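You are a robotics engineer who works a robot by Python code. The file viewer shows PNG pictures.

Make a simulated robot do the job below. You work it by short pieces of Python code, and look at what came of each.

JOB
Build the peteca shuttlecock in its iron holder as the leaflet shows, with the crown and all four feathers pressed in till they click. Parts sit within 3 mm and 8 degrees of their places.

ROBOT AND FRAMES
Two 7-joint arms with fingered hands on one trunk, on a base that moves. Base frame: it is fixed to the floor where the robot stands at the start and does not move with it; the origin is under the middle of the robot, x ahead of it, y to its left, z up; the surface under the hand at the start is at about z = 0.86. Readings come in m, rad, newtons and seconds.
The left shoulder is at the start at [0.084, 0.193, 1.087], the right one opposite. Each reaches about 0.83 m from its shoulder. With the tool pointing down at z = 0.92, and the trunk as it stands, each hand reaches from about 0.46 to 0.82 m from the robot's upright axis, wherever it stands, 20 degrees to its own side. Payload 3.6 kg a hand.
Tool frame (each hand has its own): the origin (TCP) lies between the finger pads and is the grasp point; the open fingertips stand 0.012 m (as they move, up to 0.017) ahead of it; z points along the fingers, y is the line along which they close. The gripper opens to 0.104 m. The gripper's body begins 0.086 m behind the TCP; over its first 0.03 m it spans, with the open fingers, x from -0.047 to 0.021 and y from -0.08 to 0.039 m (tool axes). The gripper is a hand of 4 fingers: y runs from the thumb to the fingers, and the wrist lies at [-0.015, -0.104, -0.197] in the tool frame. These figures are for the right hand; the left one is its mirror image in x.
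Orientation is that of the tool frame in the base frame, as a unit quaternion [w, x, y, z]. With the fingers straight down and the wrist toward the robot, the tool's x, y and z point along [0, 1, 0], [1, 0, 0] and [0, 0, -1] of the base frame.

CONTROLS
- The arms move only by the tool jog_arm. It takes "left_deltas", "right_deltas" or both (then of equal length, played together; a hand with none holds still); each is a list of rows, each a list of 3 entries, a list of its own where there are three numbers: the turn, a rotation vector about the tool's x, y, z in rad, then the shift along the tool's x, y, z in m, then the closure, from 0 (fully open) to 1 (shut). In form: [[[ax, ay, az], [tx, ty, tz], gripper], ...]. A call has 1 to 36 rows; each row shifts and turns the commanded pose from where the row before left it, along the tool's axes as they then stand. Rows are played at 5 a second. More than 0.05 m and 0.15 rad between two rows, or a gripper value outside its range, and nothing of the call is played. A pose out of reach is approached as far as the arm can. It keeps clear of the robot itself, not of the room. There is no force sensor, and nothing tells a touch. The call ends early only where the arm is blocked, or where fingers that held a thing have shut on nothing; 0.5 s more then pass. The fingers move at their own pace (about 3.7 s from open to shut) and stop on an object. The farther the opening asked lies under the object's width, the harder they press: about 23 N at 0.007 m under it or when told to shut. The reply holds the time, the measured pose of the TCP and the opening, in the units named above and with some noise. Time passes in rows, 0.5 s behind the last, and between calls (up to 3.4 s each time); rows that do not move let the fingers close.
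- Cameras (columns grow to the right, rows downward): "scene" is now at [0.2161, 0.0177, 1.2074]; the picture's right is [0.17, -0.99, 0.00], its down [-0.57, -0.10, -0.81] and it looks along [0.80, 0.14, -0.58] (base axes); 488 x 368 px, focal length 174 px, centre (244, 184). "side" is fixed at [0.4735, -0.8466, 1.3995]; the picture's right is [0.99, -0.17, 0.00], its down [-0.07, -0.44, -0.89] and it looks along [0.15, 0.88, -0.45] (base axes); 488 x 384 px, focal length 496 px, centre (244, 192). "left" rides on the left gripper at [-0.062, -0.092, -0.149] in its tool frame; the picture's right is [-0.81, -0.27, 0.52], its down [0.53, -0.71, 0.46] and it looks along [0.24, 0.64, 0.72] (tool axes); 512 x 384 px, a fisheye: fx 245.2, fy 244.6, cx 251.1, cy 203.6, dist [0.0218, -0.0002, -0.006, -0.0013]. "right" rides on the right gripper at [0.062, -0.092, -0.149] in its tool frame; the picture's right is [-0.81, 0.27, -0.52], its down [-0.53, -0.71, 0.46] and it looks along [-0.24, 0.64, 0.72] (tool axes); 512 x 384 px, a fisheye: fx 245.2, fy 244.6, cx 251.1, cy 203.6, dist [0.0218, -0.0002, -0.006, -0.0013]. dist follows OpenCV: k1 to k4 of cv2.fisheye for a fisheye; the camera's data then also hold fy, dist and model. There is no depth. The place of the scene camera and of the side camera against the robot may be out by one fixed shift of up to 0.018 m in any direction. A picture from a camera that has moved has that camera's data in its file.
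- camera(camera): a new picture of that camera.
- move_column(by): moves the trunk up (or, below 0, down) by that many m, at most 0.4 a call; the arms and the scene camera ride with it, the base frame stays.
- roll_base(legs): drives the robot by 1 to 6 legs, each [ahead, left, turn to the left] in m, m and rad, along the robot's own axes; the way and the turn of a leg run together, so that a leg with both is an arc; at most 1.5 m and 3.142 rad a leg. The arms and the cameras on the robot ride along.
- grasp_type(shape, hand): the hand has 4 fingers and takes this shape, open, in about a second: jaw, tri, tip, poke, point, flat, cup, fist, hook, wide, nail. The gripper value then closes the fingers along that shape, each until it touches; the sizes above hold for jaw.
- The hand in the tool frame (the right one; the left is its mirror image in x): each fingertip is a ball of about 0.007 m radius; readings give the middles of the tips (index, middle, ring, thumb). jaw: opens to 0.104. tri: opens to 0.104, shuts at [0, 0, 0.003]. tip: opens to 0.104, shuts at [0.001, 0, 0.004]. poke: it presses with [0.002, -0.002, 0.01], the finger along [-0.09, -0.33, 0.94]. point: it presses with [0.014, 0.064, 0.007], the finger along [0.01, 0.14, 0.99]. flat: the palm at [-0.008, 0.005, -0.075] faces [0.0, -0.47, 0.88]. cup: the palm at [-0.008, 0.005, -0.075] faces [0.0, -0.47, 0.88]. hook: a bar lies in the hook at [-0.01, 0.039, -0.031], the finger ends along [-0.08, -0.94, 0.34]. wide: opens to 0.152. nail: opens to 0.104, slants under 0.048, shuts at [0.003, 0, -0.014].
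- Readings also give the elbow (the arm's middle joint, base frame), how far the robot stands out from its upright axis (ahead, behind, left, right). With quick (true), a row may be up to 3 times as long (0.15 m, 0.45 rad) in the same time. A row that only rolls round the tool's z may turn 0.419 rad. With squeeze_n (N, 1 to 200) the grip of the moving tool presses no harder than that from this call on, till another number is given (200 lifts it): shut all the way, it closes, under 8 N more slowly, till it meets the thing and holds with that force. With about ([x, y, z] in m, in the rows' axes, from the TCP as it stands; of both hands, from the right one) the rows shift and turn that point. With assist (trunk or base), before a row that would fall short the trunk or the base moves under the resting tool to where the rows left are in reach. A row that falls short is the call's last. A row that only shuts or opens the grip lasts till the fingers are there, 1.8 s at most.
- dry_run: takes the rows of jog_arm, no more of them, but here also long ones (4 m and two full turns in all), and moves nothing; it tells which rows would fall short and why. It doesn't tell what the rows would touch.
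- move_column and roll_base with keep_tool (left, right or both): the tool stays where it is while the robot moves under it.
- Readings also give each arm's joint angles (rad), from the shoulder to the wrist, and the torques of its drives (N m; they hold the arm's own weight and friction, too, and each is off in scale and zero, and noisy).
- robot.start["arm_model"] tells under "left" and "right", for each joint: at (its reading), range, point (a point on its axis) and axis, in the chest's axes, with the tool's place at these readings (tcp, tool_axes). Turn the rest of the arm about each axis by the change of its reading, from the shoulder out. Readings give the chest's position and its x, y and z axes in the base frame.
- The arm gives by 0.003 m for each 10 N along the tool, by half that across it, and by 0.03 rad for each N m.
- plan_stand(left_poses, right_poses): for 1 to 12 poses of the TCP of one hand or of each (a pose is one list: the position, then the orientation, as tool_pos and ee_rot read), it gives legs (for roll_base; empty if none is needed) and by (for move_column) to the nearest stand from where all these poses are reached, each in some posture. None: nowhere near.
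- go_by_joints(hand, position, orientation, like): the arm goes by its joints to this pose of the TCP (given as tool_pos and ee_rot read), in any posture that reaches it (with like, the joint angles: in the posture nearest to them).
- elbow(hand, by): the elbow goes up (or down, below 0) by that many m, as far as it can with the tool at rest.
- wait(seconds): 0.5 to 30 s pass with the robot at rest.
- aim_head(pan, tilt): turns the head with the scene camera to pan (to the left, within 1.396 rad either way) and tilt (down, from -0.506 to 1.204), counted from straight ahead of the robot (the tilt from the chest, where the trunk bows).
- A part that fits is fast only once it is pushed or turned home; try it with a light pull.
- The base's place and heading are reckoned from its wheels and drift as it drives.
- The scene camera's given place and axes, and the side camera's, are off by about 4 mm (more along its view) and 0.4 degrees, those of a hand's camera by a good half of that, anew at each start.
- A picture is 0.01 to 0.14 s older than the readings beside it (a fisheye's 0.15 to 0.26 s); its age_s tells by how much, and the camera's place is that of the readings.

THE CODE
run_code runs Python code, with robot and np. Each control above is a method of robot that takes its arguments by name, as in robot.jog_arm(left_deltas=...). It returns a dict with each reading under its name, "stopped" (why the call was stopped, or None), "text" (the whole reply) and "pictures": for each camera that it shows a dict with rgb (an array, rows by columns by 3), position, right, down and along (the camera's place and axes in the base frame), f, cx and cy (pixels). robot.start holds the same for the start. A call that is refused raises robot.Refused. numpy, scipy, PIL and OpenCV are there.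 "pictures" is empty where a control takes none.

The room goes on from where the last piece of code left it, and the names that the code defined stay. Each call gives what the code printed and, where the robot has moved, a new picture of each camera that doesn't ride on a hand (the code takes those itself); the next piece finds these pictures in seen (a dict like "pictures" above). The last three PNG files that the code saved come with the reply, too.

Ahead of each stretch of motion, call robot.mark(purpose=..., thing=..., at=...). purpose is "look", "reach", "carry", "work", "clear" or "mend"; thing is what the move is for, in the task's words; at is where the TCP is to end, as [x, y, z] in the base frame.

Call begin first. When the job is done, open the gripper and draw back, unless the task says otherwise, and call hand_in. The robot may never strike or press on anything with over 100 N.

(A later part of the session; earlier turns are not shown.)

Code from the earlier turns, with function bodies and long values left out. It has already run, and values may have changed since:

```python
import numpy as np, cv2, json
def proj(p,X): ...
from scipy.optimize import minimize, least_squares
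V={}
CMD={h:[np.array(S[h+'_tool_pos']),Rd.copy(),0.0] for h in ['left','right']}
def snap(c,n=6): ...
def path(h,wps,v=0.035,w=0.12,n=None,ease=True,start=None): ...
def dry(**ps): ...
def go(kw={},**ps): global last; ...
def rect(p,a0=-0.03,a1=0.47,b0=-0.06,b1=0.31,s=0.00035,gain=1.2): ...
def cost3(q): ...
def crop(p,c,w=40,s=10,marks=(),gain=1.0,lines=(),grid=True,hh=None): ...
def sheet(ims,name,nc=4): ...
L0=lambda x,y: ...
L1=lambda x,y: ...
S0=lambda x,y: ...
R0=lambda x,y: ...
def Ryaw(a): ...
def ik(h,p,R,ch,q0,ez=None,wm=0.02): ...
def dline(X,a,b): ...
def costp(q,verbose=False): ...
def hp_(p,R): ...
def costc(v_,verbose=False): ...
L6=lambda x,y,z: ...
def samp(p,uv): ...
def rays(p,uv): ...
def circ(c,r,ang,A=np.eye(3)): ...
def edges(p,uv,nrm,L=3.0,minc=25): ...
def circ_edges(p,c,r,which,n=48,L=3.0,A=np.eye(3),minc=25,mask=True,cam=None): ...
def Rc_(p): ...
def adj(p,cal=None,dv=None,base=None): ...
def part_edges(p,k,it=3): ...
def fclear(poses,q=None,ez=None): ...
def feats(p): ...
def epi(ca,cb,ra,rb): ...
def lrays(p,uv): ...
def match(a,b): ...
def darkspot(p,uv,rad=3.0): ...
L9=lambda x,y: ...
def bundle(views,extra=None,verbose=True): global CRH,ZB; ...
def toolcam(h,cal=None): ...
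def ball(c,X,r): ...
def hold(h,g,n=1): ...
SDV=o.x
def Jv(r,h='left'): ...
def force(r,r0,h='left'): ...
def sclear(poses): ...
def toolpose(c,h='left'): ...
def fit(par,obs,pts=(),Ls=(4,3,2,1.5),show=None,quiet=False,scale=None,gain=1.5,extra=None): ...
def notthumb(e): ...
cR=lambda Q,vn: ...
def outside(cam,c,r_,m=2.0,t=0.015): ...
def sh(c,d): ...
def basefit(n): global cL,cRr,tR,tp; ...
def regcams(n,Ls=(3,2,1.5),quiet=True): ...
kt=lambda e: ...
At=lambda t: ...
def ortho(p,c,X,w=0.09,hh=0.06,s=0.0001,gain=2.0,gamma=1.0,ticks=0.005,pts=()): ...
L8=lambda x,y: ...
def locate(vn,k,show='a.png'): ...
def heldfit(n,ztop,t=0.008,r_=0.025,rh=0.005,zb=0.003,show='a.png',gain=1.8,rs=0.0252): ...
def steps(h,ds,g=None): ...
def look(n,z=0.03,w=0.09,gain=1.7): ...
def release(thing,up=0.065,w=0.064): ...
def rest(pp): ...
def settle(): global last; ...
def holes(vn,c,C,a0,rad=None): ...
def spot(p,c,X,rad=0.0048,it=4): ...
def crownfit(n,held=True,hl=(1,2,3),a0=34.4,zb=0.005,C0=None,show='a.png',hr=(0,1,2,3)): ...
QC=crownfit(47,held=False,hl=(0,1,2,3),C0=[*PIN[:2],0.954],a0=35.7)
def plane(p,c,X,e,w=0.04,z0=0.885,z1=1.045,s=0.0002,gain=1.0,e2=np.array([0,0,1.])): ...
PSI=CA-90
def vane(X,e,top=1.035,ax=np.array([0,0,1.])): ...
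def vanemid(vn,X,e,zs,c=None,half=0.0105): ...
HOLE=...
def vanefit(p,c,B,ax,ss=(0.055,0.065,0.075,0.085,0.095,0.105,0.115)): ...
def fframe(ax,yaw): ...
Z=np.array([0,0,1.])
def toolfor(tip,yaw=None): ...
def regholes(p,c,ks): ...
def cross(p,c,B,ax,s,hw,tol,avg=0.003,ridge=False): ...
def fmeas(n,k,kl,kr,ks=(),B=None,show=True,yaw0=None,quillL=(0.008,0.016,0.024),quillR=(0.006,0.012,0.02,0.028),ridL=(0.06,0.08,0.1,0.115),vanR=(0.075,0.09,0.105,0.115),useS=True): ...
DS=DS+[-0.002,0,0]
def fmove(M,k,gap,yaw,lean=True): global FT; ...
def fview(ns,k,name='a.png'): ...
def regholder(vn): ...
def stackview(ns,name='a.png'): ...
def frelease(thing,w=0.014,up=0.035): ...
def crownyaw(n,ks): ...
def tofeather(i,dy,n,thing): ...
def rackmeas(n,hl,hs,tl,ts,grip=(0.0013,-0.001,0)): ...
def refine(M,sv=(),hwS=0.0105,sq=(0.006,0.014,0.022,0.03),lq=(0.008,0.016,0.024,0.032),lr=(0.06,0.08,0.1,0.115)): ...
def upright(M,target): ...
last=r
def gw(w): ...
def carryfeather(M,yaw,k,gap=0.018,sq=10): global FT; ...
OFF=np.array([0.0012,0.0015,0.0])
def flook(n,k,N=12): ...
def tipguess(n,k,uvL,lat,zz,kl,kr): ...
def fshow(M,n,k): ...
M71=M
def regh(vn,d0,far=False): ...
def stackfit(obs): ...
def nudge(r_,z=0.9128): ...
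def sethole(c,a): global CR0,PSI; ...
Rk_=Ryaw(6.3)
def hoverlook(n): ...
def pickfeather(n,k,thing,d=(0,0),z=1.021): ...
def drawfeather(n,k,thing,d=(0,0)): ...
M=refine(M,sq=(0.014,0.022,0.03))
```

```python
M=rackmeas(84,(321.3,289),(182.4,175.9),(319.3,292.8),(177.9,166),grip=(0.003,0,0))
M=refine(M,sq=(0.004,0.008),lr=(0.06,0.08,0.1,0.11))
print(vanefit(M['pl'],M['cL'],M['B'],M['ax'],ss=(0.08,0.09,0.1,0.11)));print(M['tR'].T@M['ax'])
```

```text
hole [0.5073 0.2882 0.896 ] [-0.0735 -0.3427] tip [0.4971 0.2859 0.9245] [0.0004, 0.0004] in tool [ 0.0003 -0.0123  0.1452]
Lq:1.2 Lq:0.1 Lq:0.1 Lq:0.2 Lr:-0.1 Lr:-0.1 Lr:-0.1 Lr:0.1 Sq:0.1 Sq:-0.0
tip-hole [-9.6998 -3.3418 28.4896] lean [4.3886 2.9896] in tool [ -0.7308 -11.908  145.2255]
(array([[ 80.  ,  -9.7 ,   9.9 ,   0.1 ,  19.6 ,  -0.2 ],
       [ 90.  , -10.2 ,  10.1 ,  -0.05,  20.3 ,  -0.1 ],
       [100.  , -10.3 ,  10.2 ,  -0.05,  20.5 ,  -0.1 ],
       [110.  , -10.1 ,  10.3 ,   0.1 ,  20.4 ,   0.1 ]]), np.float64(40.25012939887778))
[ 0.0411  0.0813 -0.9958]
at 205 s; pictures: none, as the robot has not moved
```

```python
M84=M
Bx=np.array([0.004,-0.018,0.144]);a_=np.array([0.004,-0.002,0])-Bx;a_/=np.linalg.norm(a_)
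Mx=dict(M,B=M['tp']+M['tR']@Bx,ax=M['tR']@a_)
carryfeather(Mx,6.3+20.5,'S-',gap=0.022,sq=10)
flook(85,'S-')
```

```text
[ 0.567  -0.183   1.1215]
stand clearance [331, 310, 283, 256, 231, 209, 190, 175, 154, 142, 138, 143, 150, 157, 162, 166, 163, 160, 160, 160]
every row is in reach
left fingertips at the last pose, as now bent (base frame): [[0.56, -0.192, 1.118], [0.578, -0.187, 1.118], [0.587, -0.164, 1.183], [0.565, -0.179, 1.118]]
t 209.4 stopped None base [0.067, -0.0032, 0.049] chest [0.1084, 0.0019, 1.2258]
left [0.5685, -0.1827, 1.1213] err mm [ 1.5  0.3 -0.2] deg [-0.12 -0.21  0.13] w 0.0 q [2.133, 0.072, -1.492, 1.356, 1.717, -0.932, -0.028] tau [11.69, 1.3, 10.1, -0.45, -0.08, 1.01, 0.07]
["left joints allow a turn about the tool's z of: [0.873, -1.745]"]
[[-0.0087, 0.0039, 0.0047], [0.0075, 0.0066, 0.0038], [0.0243, -0.0034, -0.065], [-0.0011, -0.0031, 0.0019]] [0.4257, 0.2044, 1.2657]
at 209 s; pictures: scene, side, a.png
```

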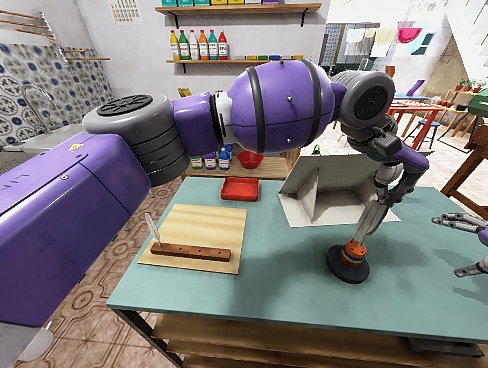

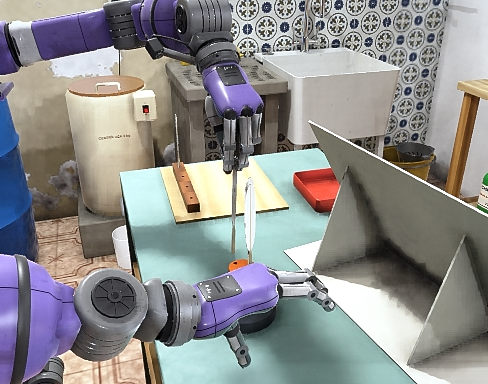

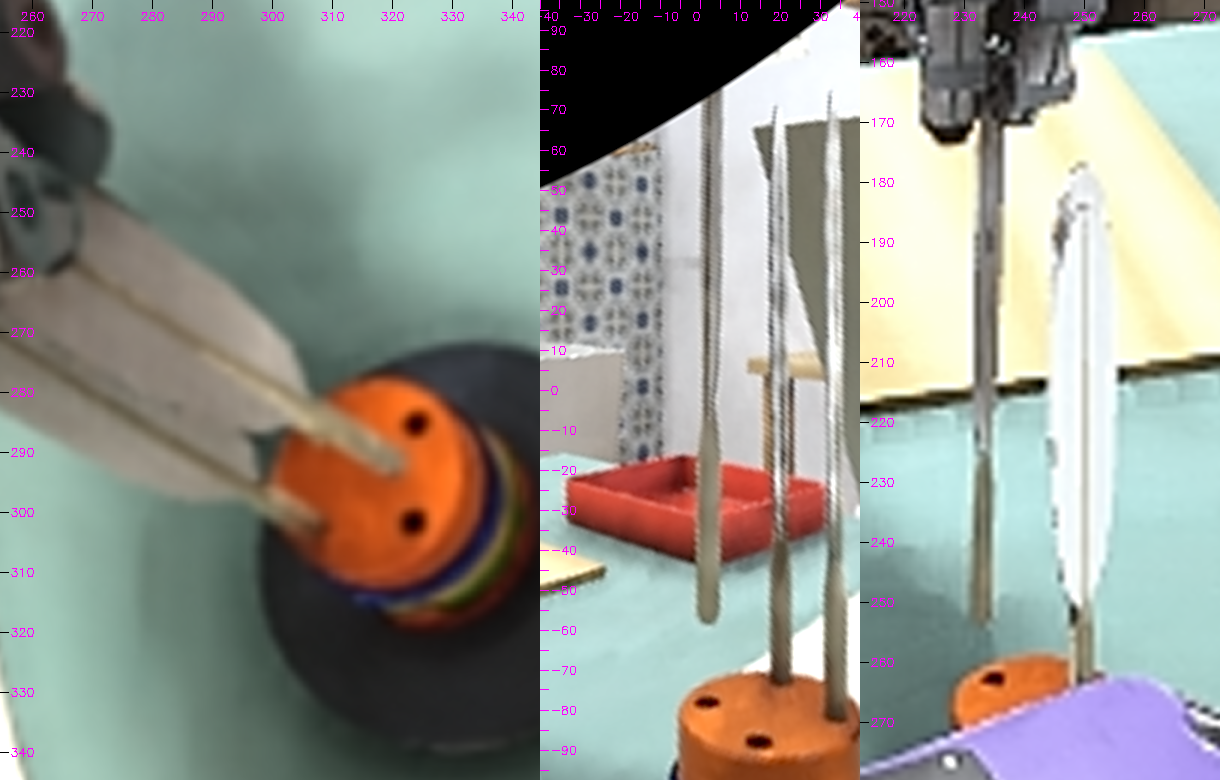

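```python
ks=['M-','S-']
B=tipguess(85,'S-',(321.3,292.6),2.2,-58.5,ks,ks)
M=fmeas(85,'S-',ks,ks,B=B,yaw0=-24,show=False);M85=M
print('in hand',M['tR'].T@(M['B']-M['tp'])*1000,M['tR'].T@M['ax'],M['tR'].T@(M['B']+M['ax']*0.141-M['tp'])*1000)
ft=M['tp']+np.array(last['left_fingertips'])[[0,1,3]]@M['tR'].T
V['scene85']=snap('scene',12);csc=regh('scene85',np.array([0.005,0.002,0]))
sheet([crop(V['left85'],(262,248),70,10,gain=1.8,marks=proj(M['cL'],ft)),crop(V['side85'],(236,158),44,16,gain=1.5,marks=proj(M['cs'],ft)),crop(V['scene85'],proj(csc,M['tp']),44,16,gain=1.5,marks=proj(csc,ft)),crop(V['left84'],(262,248),70,10,gain=1.8)],'a.png',2)
```

```text
[ 0.5642 -0.1876  0.9765] [0.0004, 0.0004]
dl [-2.5058 -2.1153  0.447 ] 0.06 dr [-0.5946  1.048   2.2477] 0.05
Lq:-0.1 Lq:0.1 Lq:0.1 Lr:1.0 Lr:0.8 Lr:0.0 Lr:-0.1 Rq:-0.2 Rq:-0.3 Rq:0.2 Rq:0.8 Rv:1.3 Rv:0.4 Rv:-1.3 Rv:-1.3 Sq:0.5 Sq:0.6
L az -45.8 w [18.4  19.2  22.65 20.05 22.6 ] yaw -63.1
S az 82.0 w [6.05 6.05 7.2  7.3  7.  ] yaw -22.5
R az 51.2 w [ 6.4  11.55  3.9   7.15  7.2 ] yaw -23.9
tip - hole mm [-4.6011 -6.725  22.1469] lean deg [0.3179 2.9035] want yaw -52.4
in hand [ -1.7628 -12.794  145.385 ] [ 0.0213  0.0626 -0.9978] [ 1.2407 -3.9611  4.694 ]
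scene85 [5.6293 2.0497 0.1632]
at 209 s; pictures: a.png
```

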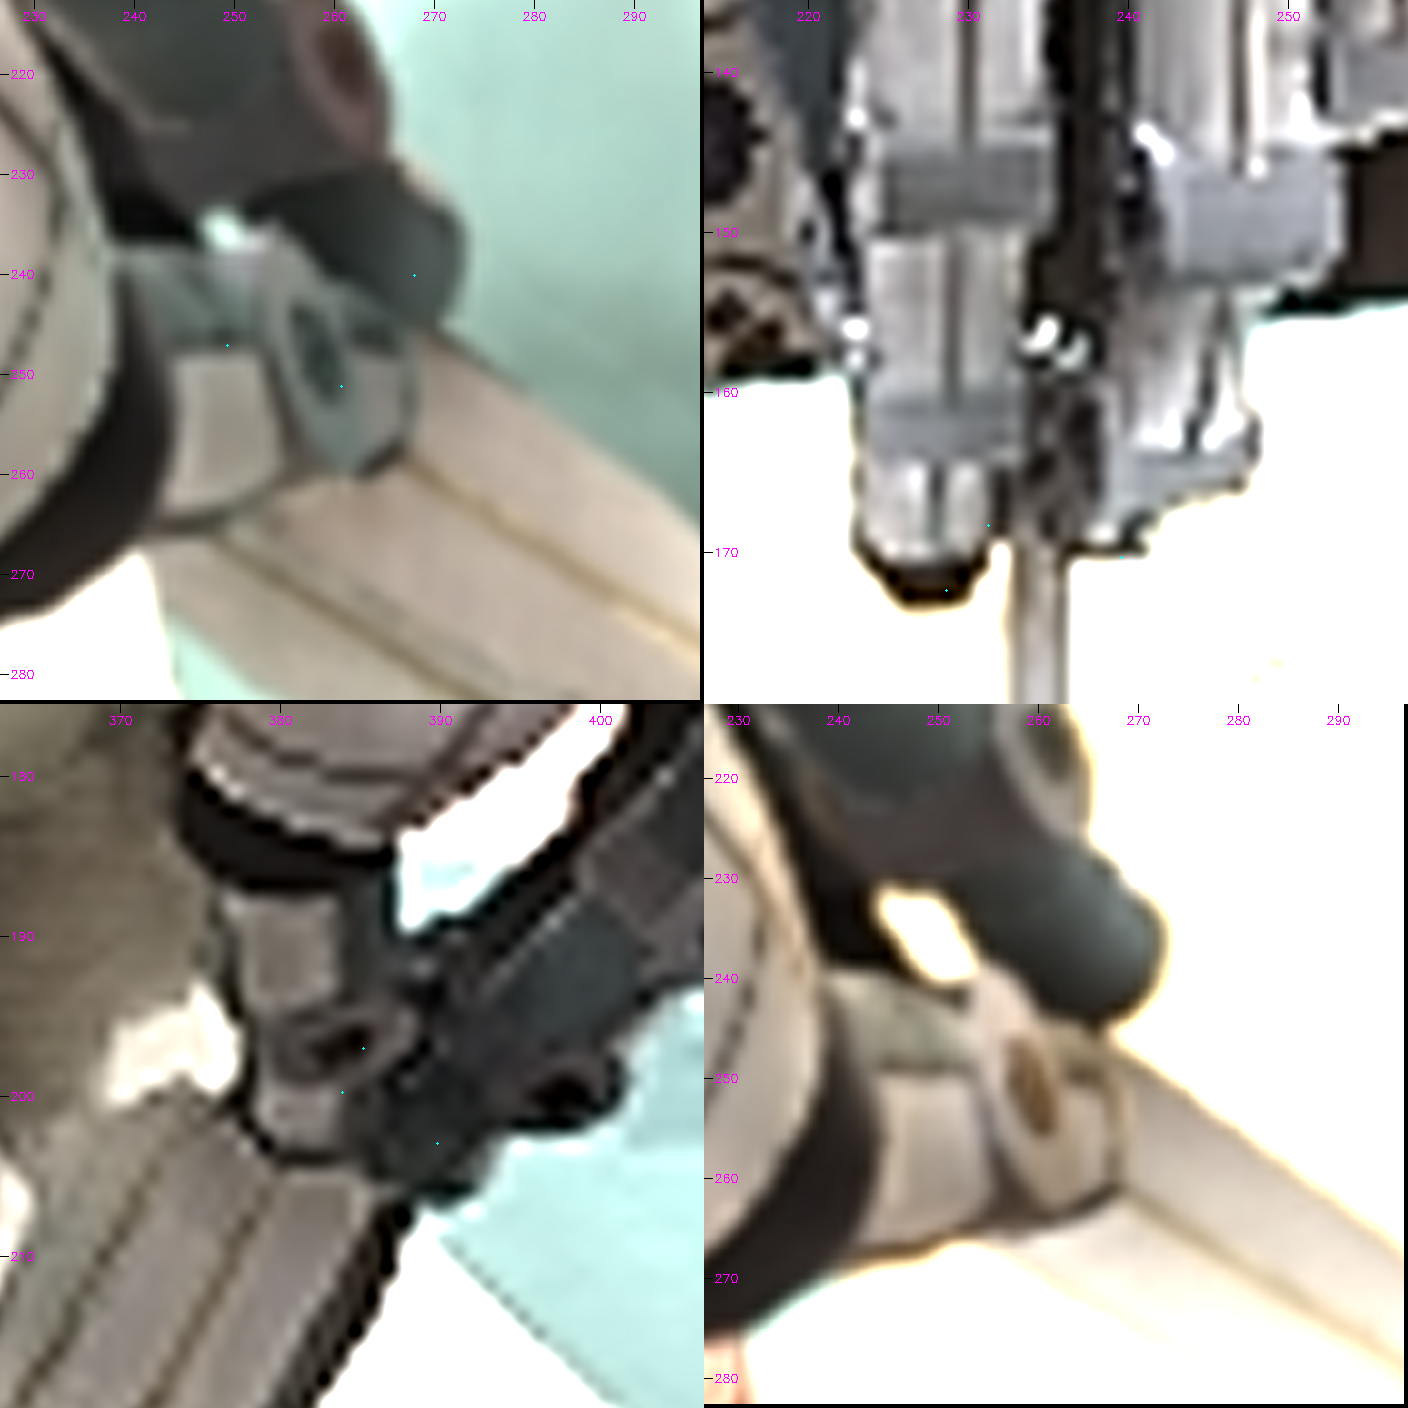

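```python
def fmeas2(n,k,kl,kr,B,ax,hwR,hwS=None,qL=(0.008,0.016,0.024),rL=(0.06,0.08,0.1,0.11),qR=(0.006,0.012,0.02,0.028),vR=(0.075,0.09,0.105,0.115),qS=(),vS=(),tols=(0.0024,0.0018,0.0013),prior=None):
    pl,pr_,ps_=V['left%d'%n],V['right%d'%n],V['side%d'%n]
    cL0=adj(pl);tp,tR=toolpose(cL0)
    cL,dl,el=regholes(pl,sh(cL0,-OFF),kl);cr,dr,e_r=regholes(pr_,sh(adj(pr_),QC['dr']),kr);dl=dl-OFF
    cs=sh(adj(ps_,dv=SDV),DS);tp=tp+dl;B=np.array(B);ax=np.array(ax,float)
    for tol in tols:
        O=[('Lq',s)+cross(pl,cL,B,ax,s,0.0026,tol) for s in qL]+[('Lr',s)+cross(pl,cL,B,ax,s,0,tol*1.3,ridge=True) for s in rL]
        O+=[('Rq',s)+cross(pr_,cr,B,ax,s,0.0026,tol) for s in qR]+[('Rv',s)+cross(pr_,cr,B,ax,s,hwR,tol) for s in vR]
        O+=[('Sq',s)+cross(ps_,cs,B,ax,s,0.0026,tol) for s in qS]+[('Sv',s)+cross(ps_,cs,B,ax,s,hwS,tol) for s in vS]
        def f(v):
            b_=np.r_[v[:2],B[2]];a_=np.r_[v[2:4],1];a_/=np.linalg.norm(a_);return np.r_[[((b_+a_*o[1]-o[2])@o[3]+(v[4] if o[0][0]=='S' else 0))/(0.0003 if o[0] in('Lq','Rq','Lr') else 0.0005) for o in O],v[4]/0.001]
        o=least_squares(f,np.r_[B[:2],ax[:2]/ax[2],0],loss='soft_l1',x_scale=[.001,.001,.01,.01,.001]);B=np.r_[o.x[:2],B[2]];ax=np.r_[o.x[2:4],1];ax/=np.linalg.norm(ax)
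    print(' '.join('%s:%.1f/%.1f'%(x[0],x[5]*1000,x[4]*1000) for x in O))
    az=lambda c:np.degrees(np.arctan2(*(B-c['position'])[[1,0]]))
    print('az L R S',az(cL).round(1),az(cr).round(1),az(cs).round(1),'tip - hole mm',(B-HOLE[k])*1000,'lean deg',np.degrees(ax[:2]),'\nin hand: tip',tR.T@(B-tp)*1000,'grip',tR.T@(B+ax*0.141-tp)*1000)
    return dict(B=B,ax=ax,tp=tp,tR=tR,cL=cL,cr=cr,cs=cs)
a0=M['tp']+M['tR']@[0.0025,0.001,0.004]-B;a0/=np.linalg.norm(a0)
M=fmeas2(85,'S-',ks,ks,B,a0,0.003,0.003,qS=(0.01,0.02,0.03),vS=(0.085,0.1,0.115));M85=M
fshow(M,85,'S-')
```

```text
Lq:-0.1/6.2 Lq:-0.0/6.5 Lq:0.1/6.7 Lr:0.9/0.0 Lr:0.4/0.0 Lr:-0.2/0.0 Lr:-0.5/0.0 Rq:-0.0/5.6 Rq:-0.2/5.8 Rq:-0.2/6.2 Rq:0.1/5.5 Rv:0.4/4.4 Rv:0.3/4.8 Rv:0.1/4.9 Rv:0.0/4.9 Sq:-0.2/6.2 Sq:0.2/4.8 Sq:-0.0/4.7 Sv:-0.7/6.1 Sv:-0.9/6.6 Sv:-0.5/6.7
az L R S -45.8 51.3 82.0 tip - hole mm [-4.8733 -6.4367 22.1469] lean deg [1.7024 1.4397] 
in hand: tip [ -1.9379 -13.1476 145.3459] grip [3.2596 0.1135 5.0672]
at 209 s; pictures: b.png
```

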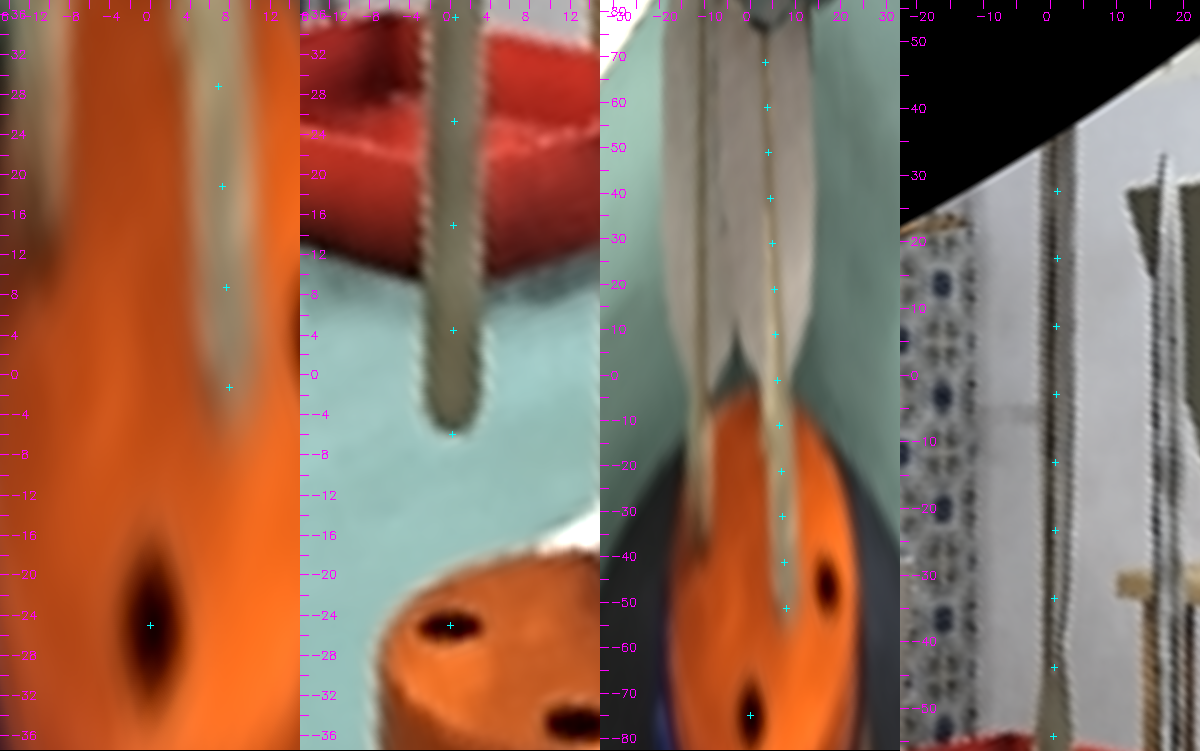

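```python
p,R=fmove(M,'S-',0.005,-25.7)
pp=rest(path('left',[(p,R)],v=0.008,w=0.1));sclear(pp);t=dry(left=pp+[[p-[0,0,0.025],R,1.0]])['text'];assert 'every row' in t
r=go(left=pp);print(r['left_fingertips'],r['left_elbow'])
flook(86,'S-')
```

```text
stand clearance [161, 164, 168, 172, 177, 178, 176, 176, 176]
every row is in reach
left fingertips at the last pose, as now bent (base frame): [[0.559, -0.182, 1.076], [0.575, -0.187, 1.077], [0.592, -0.173, 1.145], [0.568, -0.177, 1.077]]
t 211.3 stopped None base [0.067, -0.0032, 0.049] chest [0.1085, 0.0017, 1.2256]
left [0.5689, -0.1794, 1.1046] err mm [ 1.2 -0.8  0.2] deg [-0.14 -0.22  0.33] w 0.0 q [2.051, -0.028, -1.415, 1.065, 2.016, -1.147, -0.761] tau [11.79, 0.86, 8.92, 0.63, 0.58, 0.76, 0.14]
["left joints allow a turn about the tool's z of: [0.524, -2.269]"]
[[-0.0087, 0.0039, 0.0047], [0.0092, 0.0057, 0.0036], [0.0243, -0.0034, -0.065], [-0.0011, -0.0031, 0.0019]] [0.4301, 0.1721, 1.2443]
at 211 s; pictures: scene, side, a.png
```

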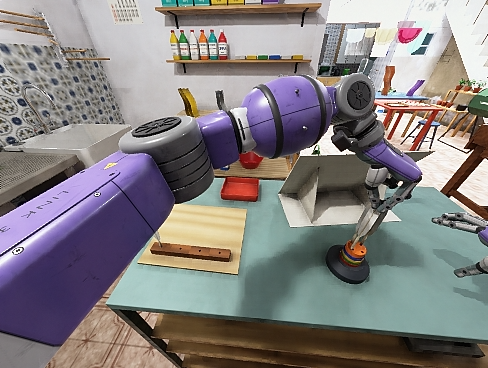

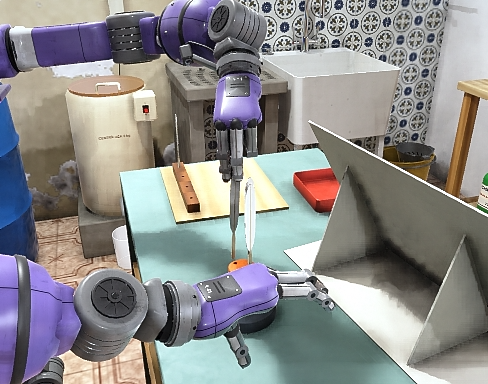

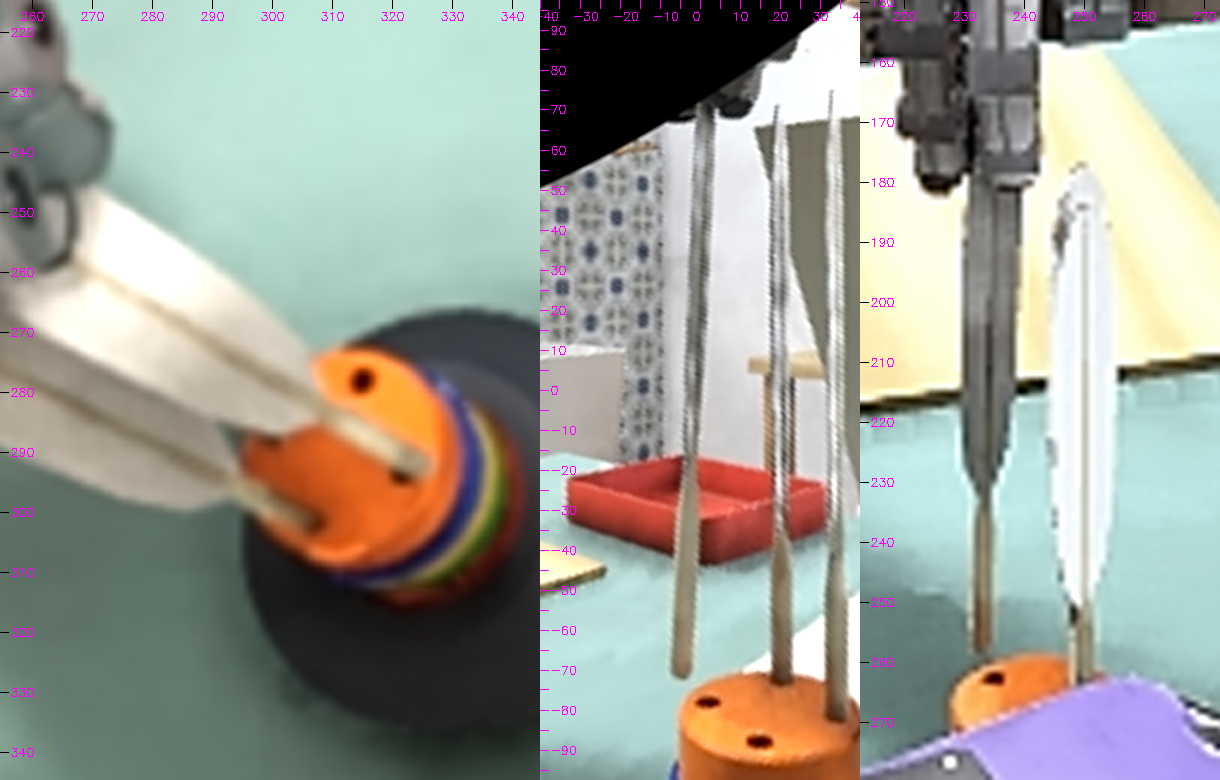

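```python
B=tipguess(86,'S-',(325,292.6),-4.4,-72.2,['M-'],ks)
tp,tR=toolpose(adj(V['left86']));a0=tp-[0.002,0.002,0]+tR@[0.003,0.0,0.005]-B;a0/=np.linalg.norm(a0)
M=fmeas2(86,'S-',['M-'],ks,B,a0,0.0025,0.0075,qS=(0.01,0.02,0.03),vS=(0.085,0.1,0.115),qL=(0.014,0.02,0.028));M86=M
fshow(M,86,'S-')
```

```text
[ 0.5648 -0.1768  0.9596] [0.0001, 0.0001]
Lq:0.1/5.9 Lq:0.1/5.8 Lq:0.1/5.6 Lr:0.0/0.0 Lr:-0.5/0.0 Lr:0.1/0.0 Lr:-0.0/0.0 Rq:-0.2/5.3 Rq:-0.2/5.3 Rq:-0.0/5.4 Rq:0.5/5.3 Rv:-0.1/4.6 Rv:0.1/5.0 Rv:0.1/5.1 Rv:0.2/5.2 Sq:0.8/6.2 Sq:1.2/5.2 Sq:1.1/4.9 Sv:0.7/13.8 Sv:0.3/13.7 Sv:0.5/14.9
az L R S -68.2 52.9 82.1 tip - hole mm [-4.6886  4.6513  5.2473] lean deg [ 1.6886 -1.5496] 
in hand: tip [ -6.9751 -16.2311 144.0276] grip [3.1792 0.1772 4.3542]
at 211 s; pictures: b.png
```

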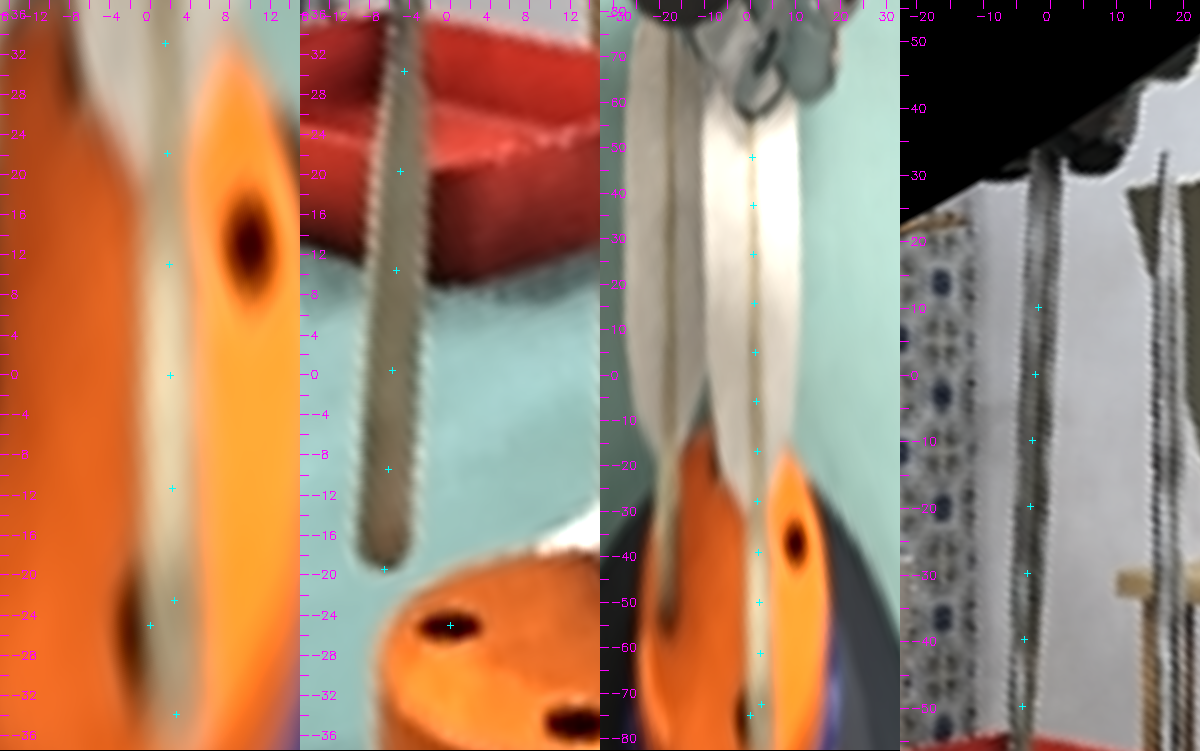

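```python
p,R=fmove(M,'S-',0.0035,-51.0)
pp=rest(path('left',[(p,R)],v=0.004,w=0.02,n=2))
r=go(left=pp);print(r['left_fingertips'])
flook(87,'S-')
```

```text
t 212.2 stopped None base [0.067, -0.0032, 0.049] chest [0.1086, 0.0018, 1.2256]
left [0.5694, -0.1795, 1.1032] err mm [ 1.3 -0.2  0.6] deg [ 0.15 -0.25  0.07] w 0.0 q [2.033, -0.014, -1.405, 1.091, 2.007, -1.129, -0.799] tau [11.95, 0.59, 9.68, 0.16, 0.52, 0.75, 0.09]
["left joints allow a turn about the tool's z of: [0.524, -2.269]"]
[[-0.0087, 0.0039, 0.0047], [0.0092, 0.0057, 0.0036], [0.0243, -0.0034, -0.065], [-0.0011, -0.0031, 0.0019]]
at 212 s; pictures: scene, side, a.png
```

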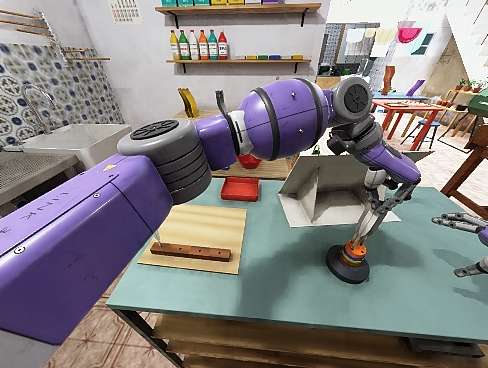

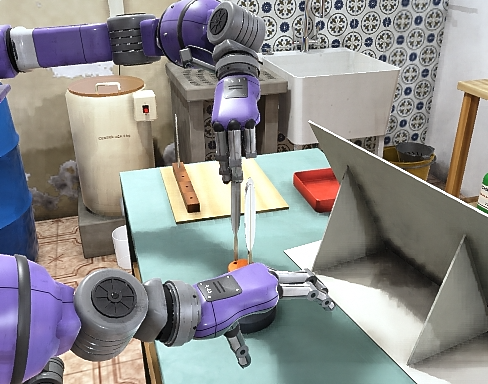

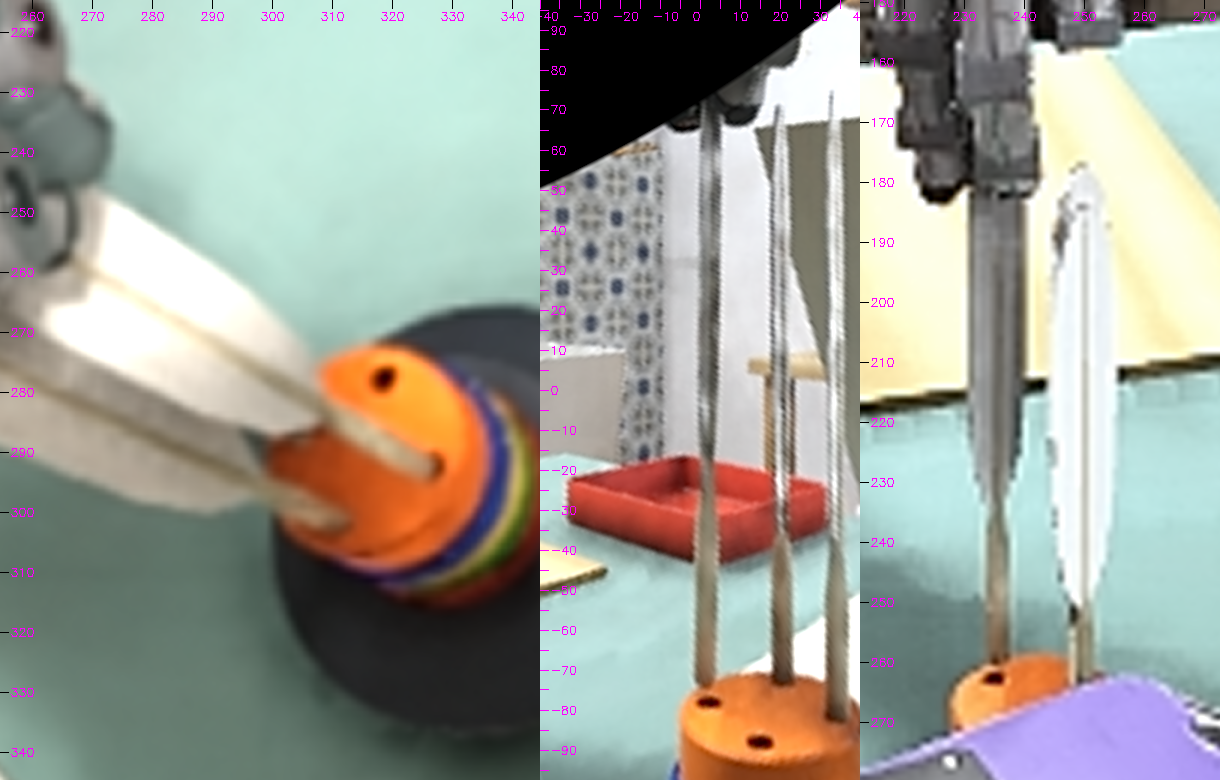

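```python
B=tipguess(87,'S-',(325.3,292.8),1.2,-74.3,['M-'],ks)
M=fmeas2(87,'S-',['M-'],ks,B,Z,0.0027,0.0075,qS=(0.01,0.02,0.03),vS=(0.085,0.1,0.115),qL=(0.008,0.014,0.02,0.028));M87=M
fshow(M,87,'S-')
sheet([crop(V['side87'],(238,258),24,30,gain=1.2)],'c.png')
```

```text
[ 0.5693 -0.18    0.9575] [0.0003, 0.0003]
Lq:0.1/5.9 Lq:-0.1/6.0 Lq:0.1/5.8 Lq:0.1/5.4 Lr:-0.2/0.0 Lr:0.1/0.0 Lr:0.1/0.0 Lr:-0.0/0.0 Rq:-0.1/5.3 Rq:0.0/5.3 Rq:0.1/5.5 Rq:-0.1/5.0 Rv:-0.0/5.0 Rv:0.1/5.2 Rv:0.2/5.1 Rv:0.1/5.4 Sq:0.8/6.1 Sq:-0.0/7.8 Sq:0.8/6.2 Sv:0.3/15.2 Sv:0.3/15.0 Sv:0.2/14.9
az L R S -67.6 51.5 81.7 tip - hole mm [0.0197 1.5111 3.1031] lean deg [ 0.1246 -0.7315] 
in hand: tip [ -7.4821 -17.1607 142.4023] grip [3.1779 0.4793 2.9168]
at 212 s; pictures: b.png, c.png
```

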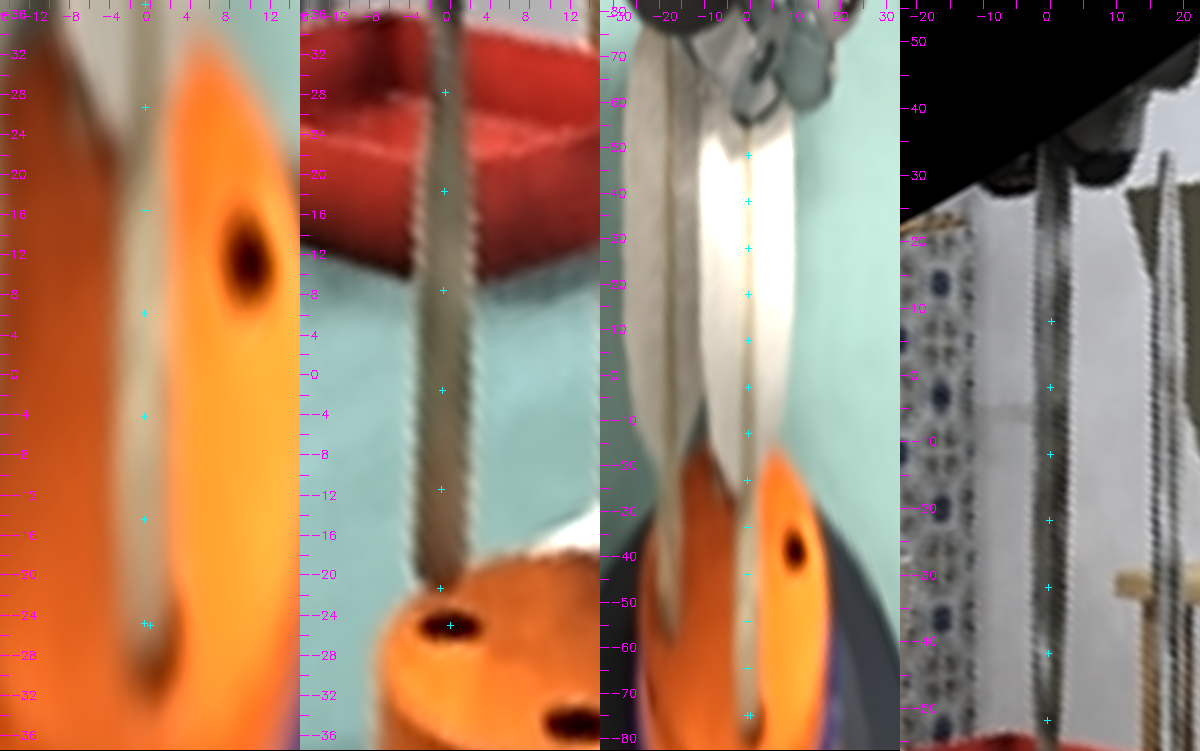

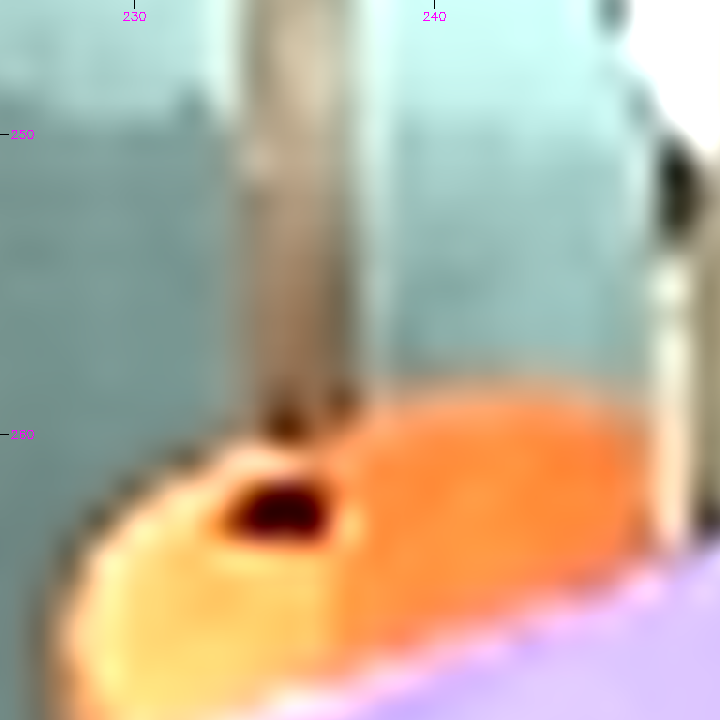

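```python
r0=last
dd=np.array([0.0004,0.0007,-0.0004]);M2=dict(M,B=M['B']+dd,tp=M['tp']+dd)
p,R=fmove(M2,'S-',0.002,PSI)
robot.mark(purpose='work',thing='third feather',at=[float(x) for x in p-[0,0,0.013]])
pp=[[p-Z*z/1000,R,1.0] for z in [-0.5,0.5,2.5,5,7.5,9.3,9.5]]
r=go(left=pp);print(force(r,r0),r['left_fingertips'])
fview([87,88],'S-')
```

```text
t 213.7 stopped None base [0.067, -0.0032, 0.049] chest [0.1085, 0.0018, 1.2256]
left [0.5682, -0.1798, 1.0934] err mm [ 0.8 -0.1  1. ] deg [-0.04 -0.15  0.05] w 0.0 q [2.007, 0.002, -1.405, 1.119, 1.991, -1.101, -0.801] tau [11.6, 0.69, 9.8, 0.84, 0.41, 0.85, 0.08]
["left joints allow a turn about the tool's z of: [0.524, -2.269]"]
[-0.2313  0.7087  0.6102] [[-0.0087, 0.0039, 0.0047], [0.0092, 0.0057, 0.0036], [0.0243, -0.0034, -0.065], [-0.0011, -0.0031, 0.0019]]
at 214 s; pictures: scene, side, a.png
```

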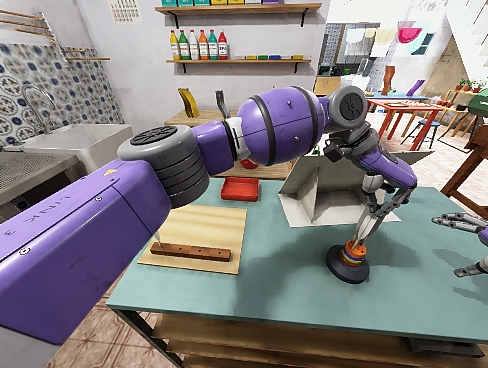

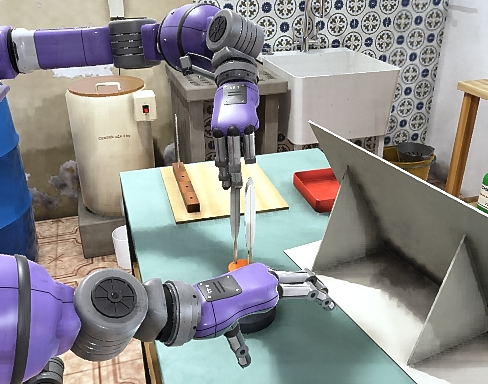

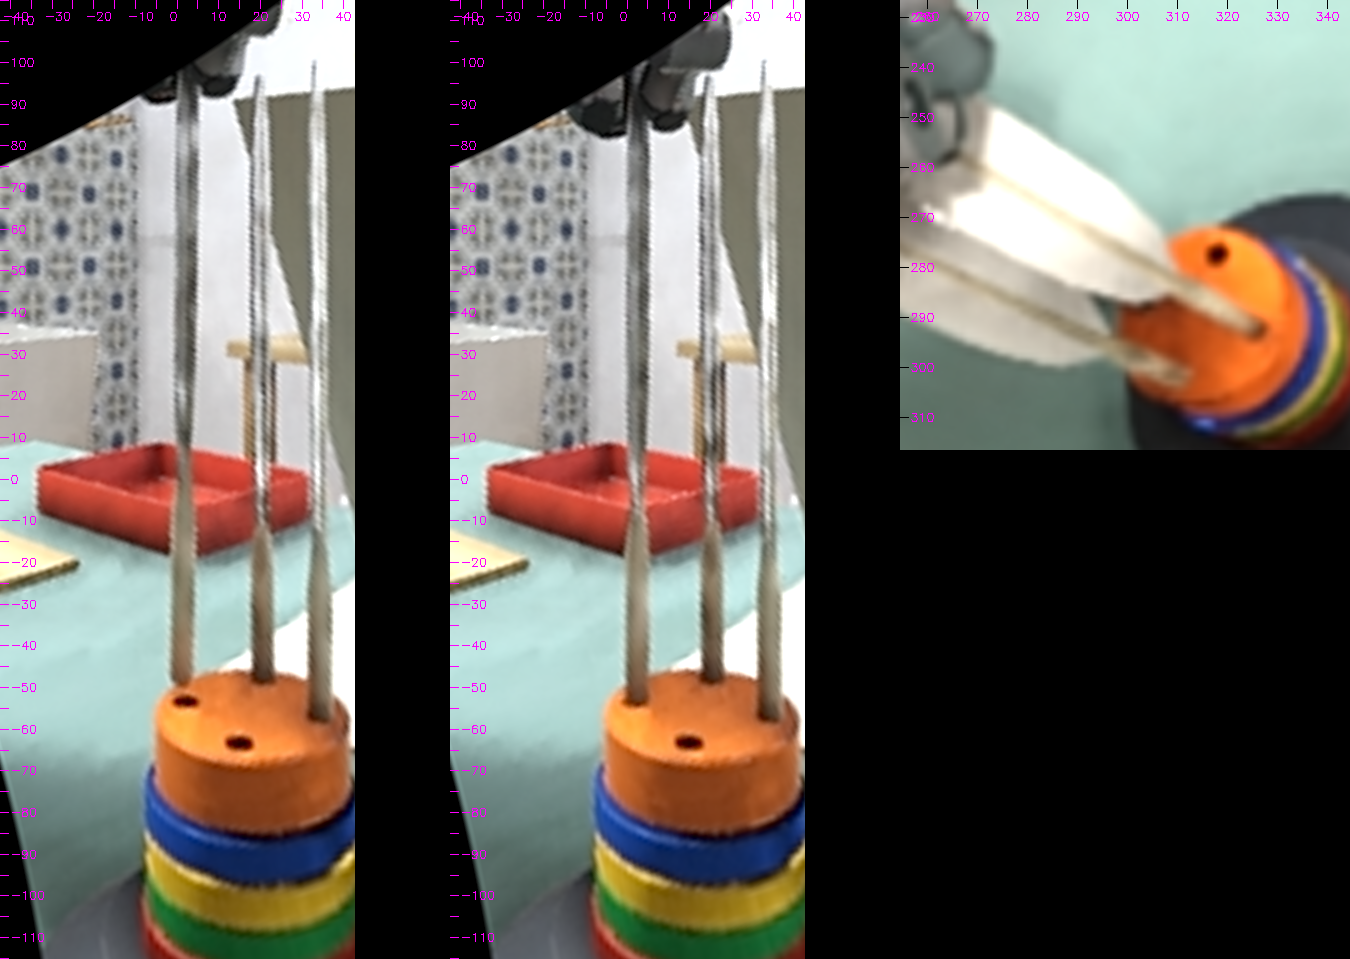

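```python
r0=last
r=go(left=steps('left',[[0,0,z] for z in [-2,-4,-6,-8,-10,-11.6,-12.2]]))
print(force(r,r0),r['left_fingertips'])
fview([88,89],'S-')
```

```text
t 215.3 stopped None base [0.067, -0.0032, 0.049] chest [0.1086, 0.0018, 1.2256]
left [0.5679, -0.1799, 1.0816] err mm [ 0.5 -0.2  1.4] deg [-0.15 -0.13  0.16] w 0.0 q [1.986, 0.003, -1.41, 1.127, 1.977, -1.086, -0.806] tau [11.03, 0.47, 8.57, 0.6, 0.29, 0.43, 0.03]
["left joints allow a turn about the tool's z of: [0.524, -2.269]"]
[ 0.5157 -0.8274  2.1264] [[-0.0087, 0.0039, 0.0047], [0.0092, 0.0057, 0.0036], [0.0243, -0.0034, -0.065], [-0.0007, -0.0024, 0.0024]]
at 215 s; pictures: scene, side, a.png
```

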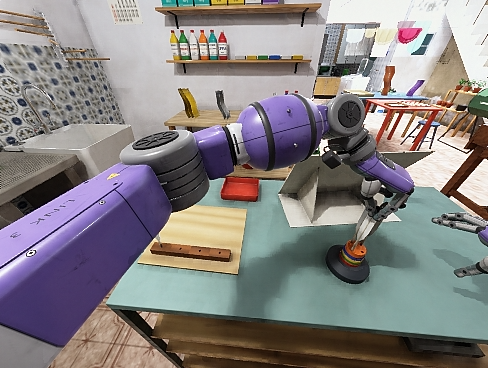

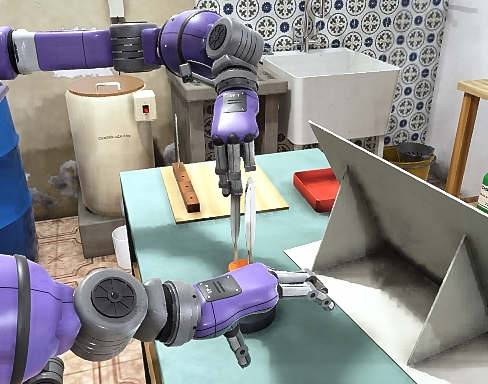

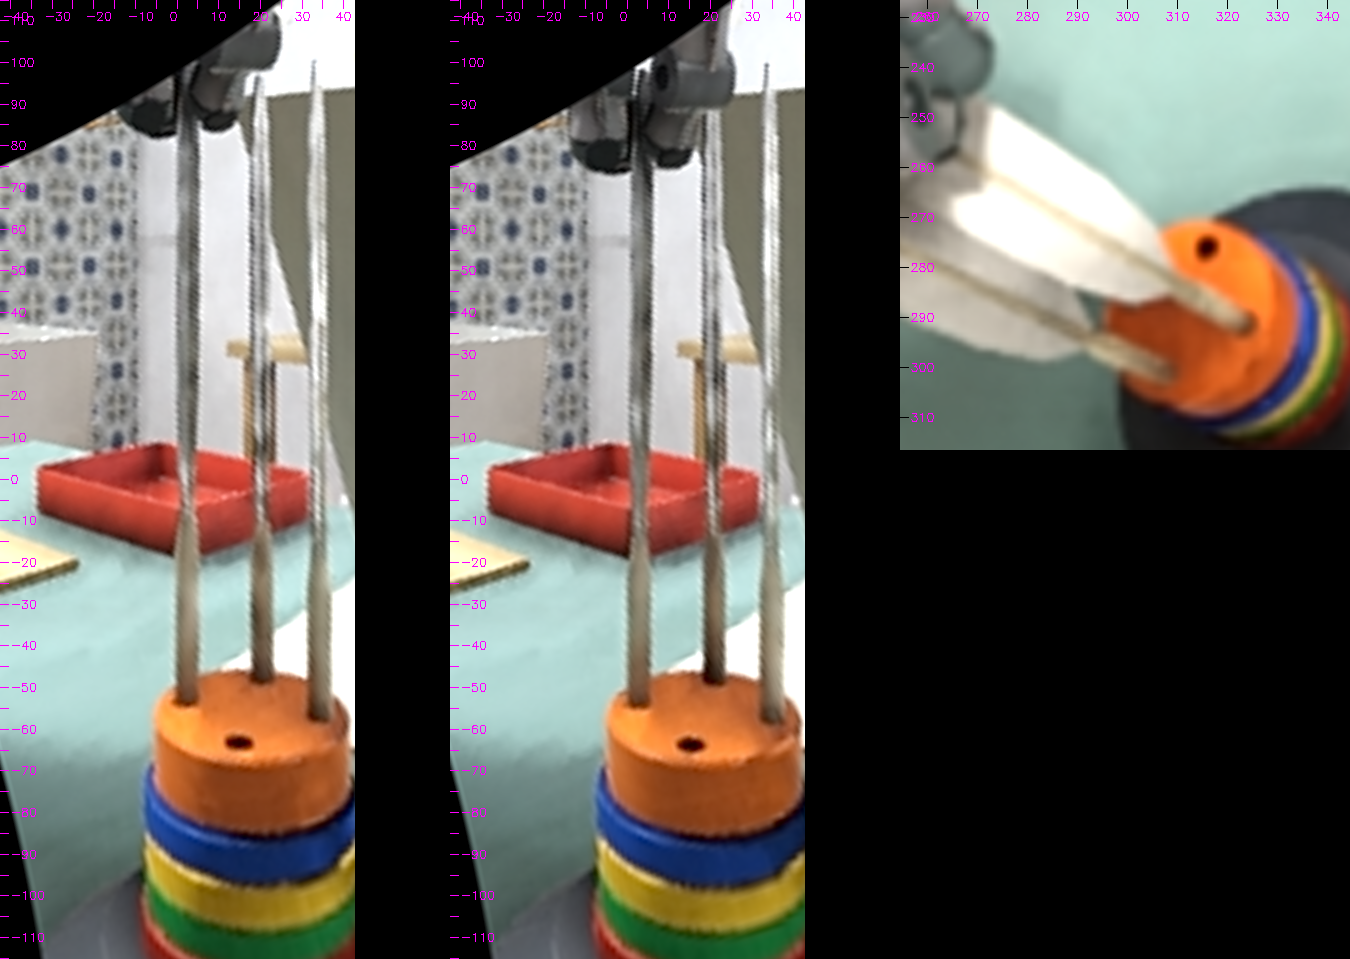

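```python
r=go(kw=dict(squeeze_n=17),left=steps('left',[[0,0,z] for z in [0,0,-0.5,-2,-3.5,-4.8,-5]]))
print(force(r,r0),r['left_fingertips'])
fview([89,90],'S-')
M=fmeas2(90,'S-',['M-'],['M-'],HOLE['S-']-[0,0,0.011],Z,0.0027,0.0075,qS=(0.03,0.04),vS=(0.085,0.1,0.115),qL=(0.02,0.028,0.036),qR=(0.018,0.026,0.034))
```

```text
t 216.7 stopped None base [0.067, -0.0032, 0.049] chest [0.108, 0.0021, 1.2257]
left [0.5674, -0.1796, 1.0801] err mm [-0.   0.1  4.9] deg [-0.52 -0.34  0.04] w 0.0 q [1.981, 0.007, -1.408, 1.129, 1.974, -1.082, -0.808] tau [9.6, 0.56, 4.68, 0.78, -0.39, -0.21, 0.04]
["left joints allow a turn about the tool's z of: [0.524, -2.269]"]
[ 0.2927 -1.1823  8.9083] [[-0.0097, 0.0036, 0.004], [0.0092, 0.0057, 0.0036], [0.0243, -0.0034, -0.065], [-0.001, -0.001, 0.0018]]
Lq:0.1/5.5 Lq:-0.0/5.8 Lq:-0.1/6.2 Lr:0.4/0.0 Lr:0.1/0.0 Lr:-0.2/0.0 Lr:-0.0/0.0 Rq:-0.0/5.5 Rq:0.0/5.6 Rq:-0.0/5.5 Rv:-0.2/4.9 Rv:-0.0/5.3 Rv:0.3/4.7 Rv:0.2/5.1 Sq:-0.1/4.8 Sq:-0.3/5.0 Sv:-1.1/15.3 Sv:-0.5/14.0 Sv:-1.2/15.1
az L R S -68.2 51.1 81.6 tip - hole mm [  0.0663  -0.577  -11.    ] lean deg [-0.0017 -0.3822] 
in hand: tip [ -8.4625 -18.3825 134.7686] grip [ 2.7933  1.0546 -4.4309]
at 217 s; pictures: scene, side, a.png
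```

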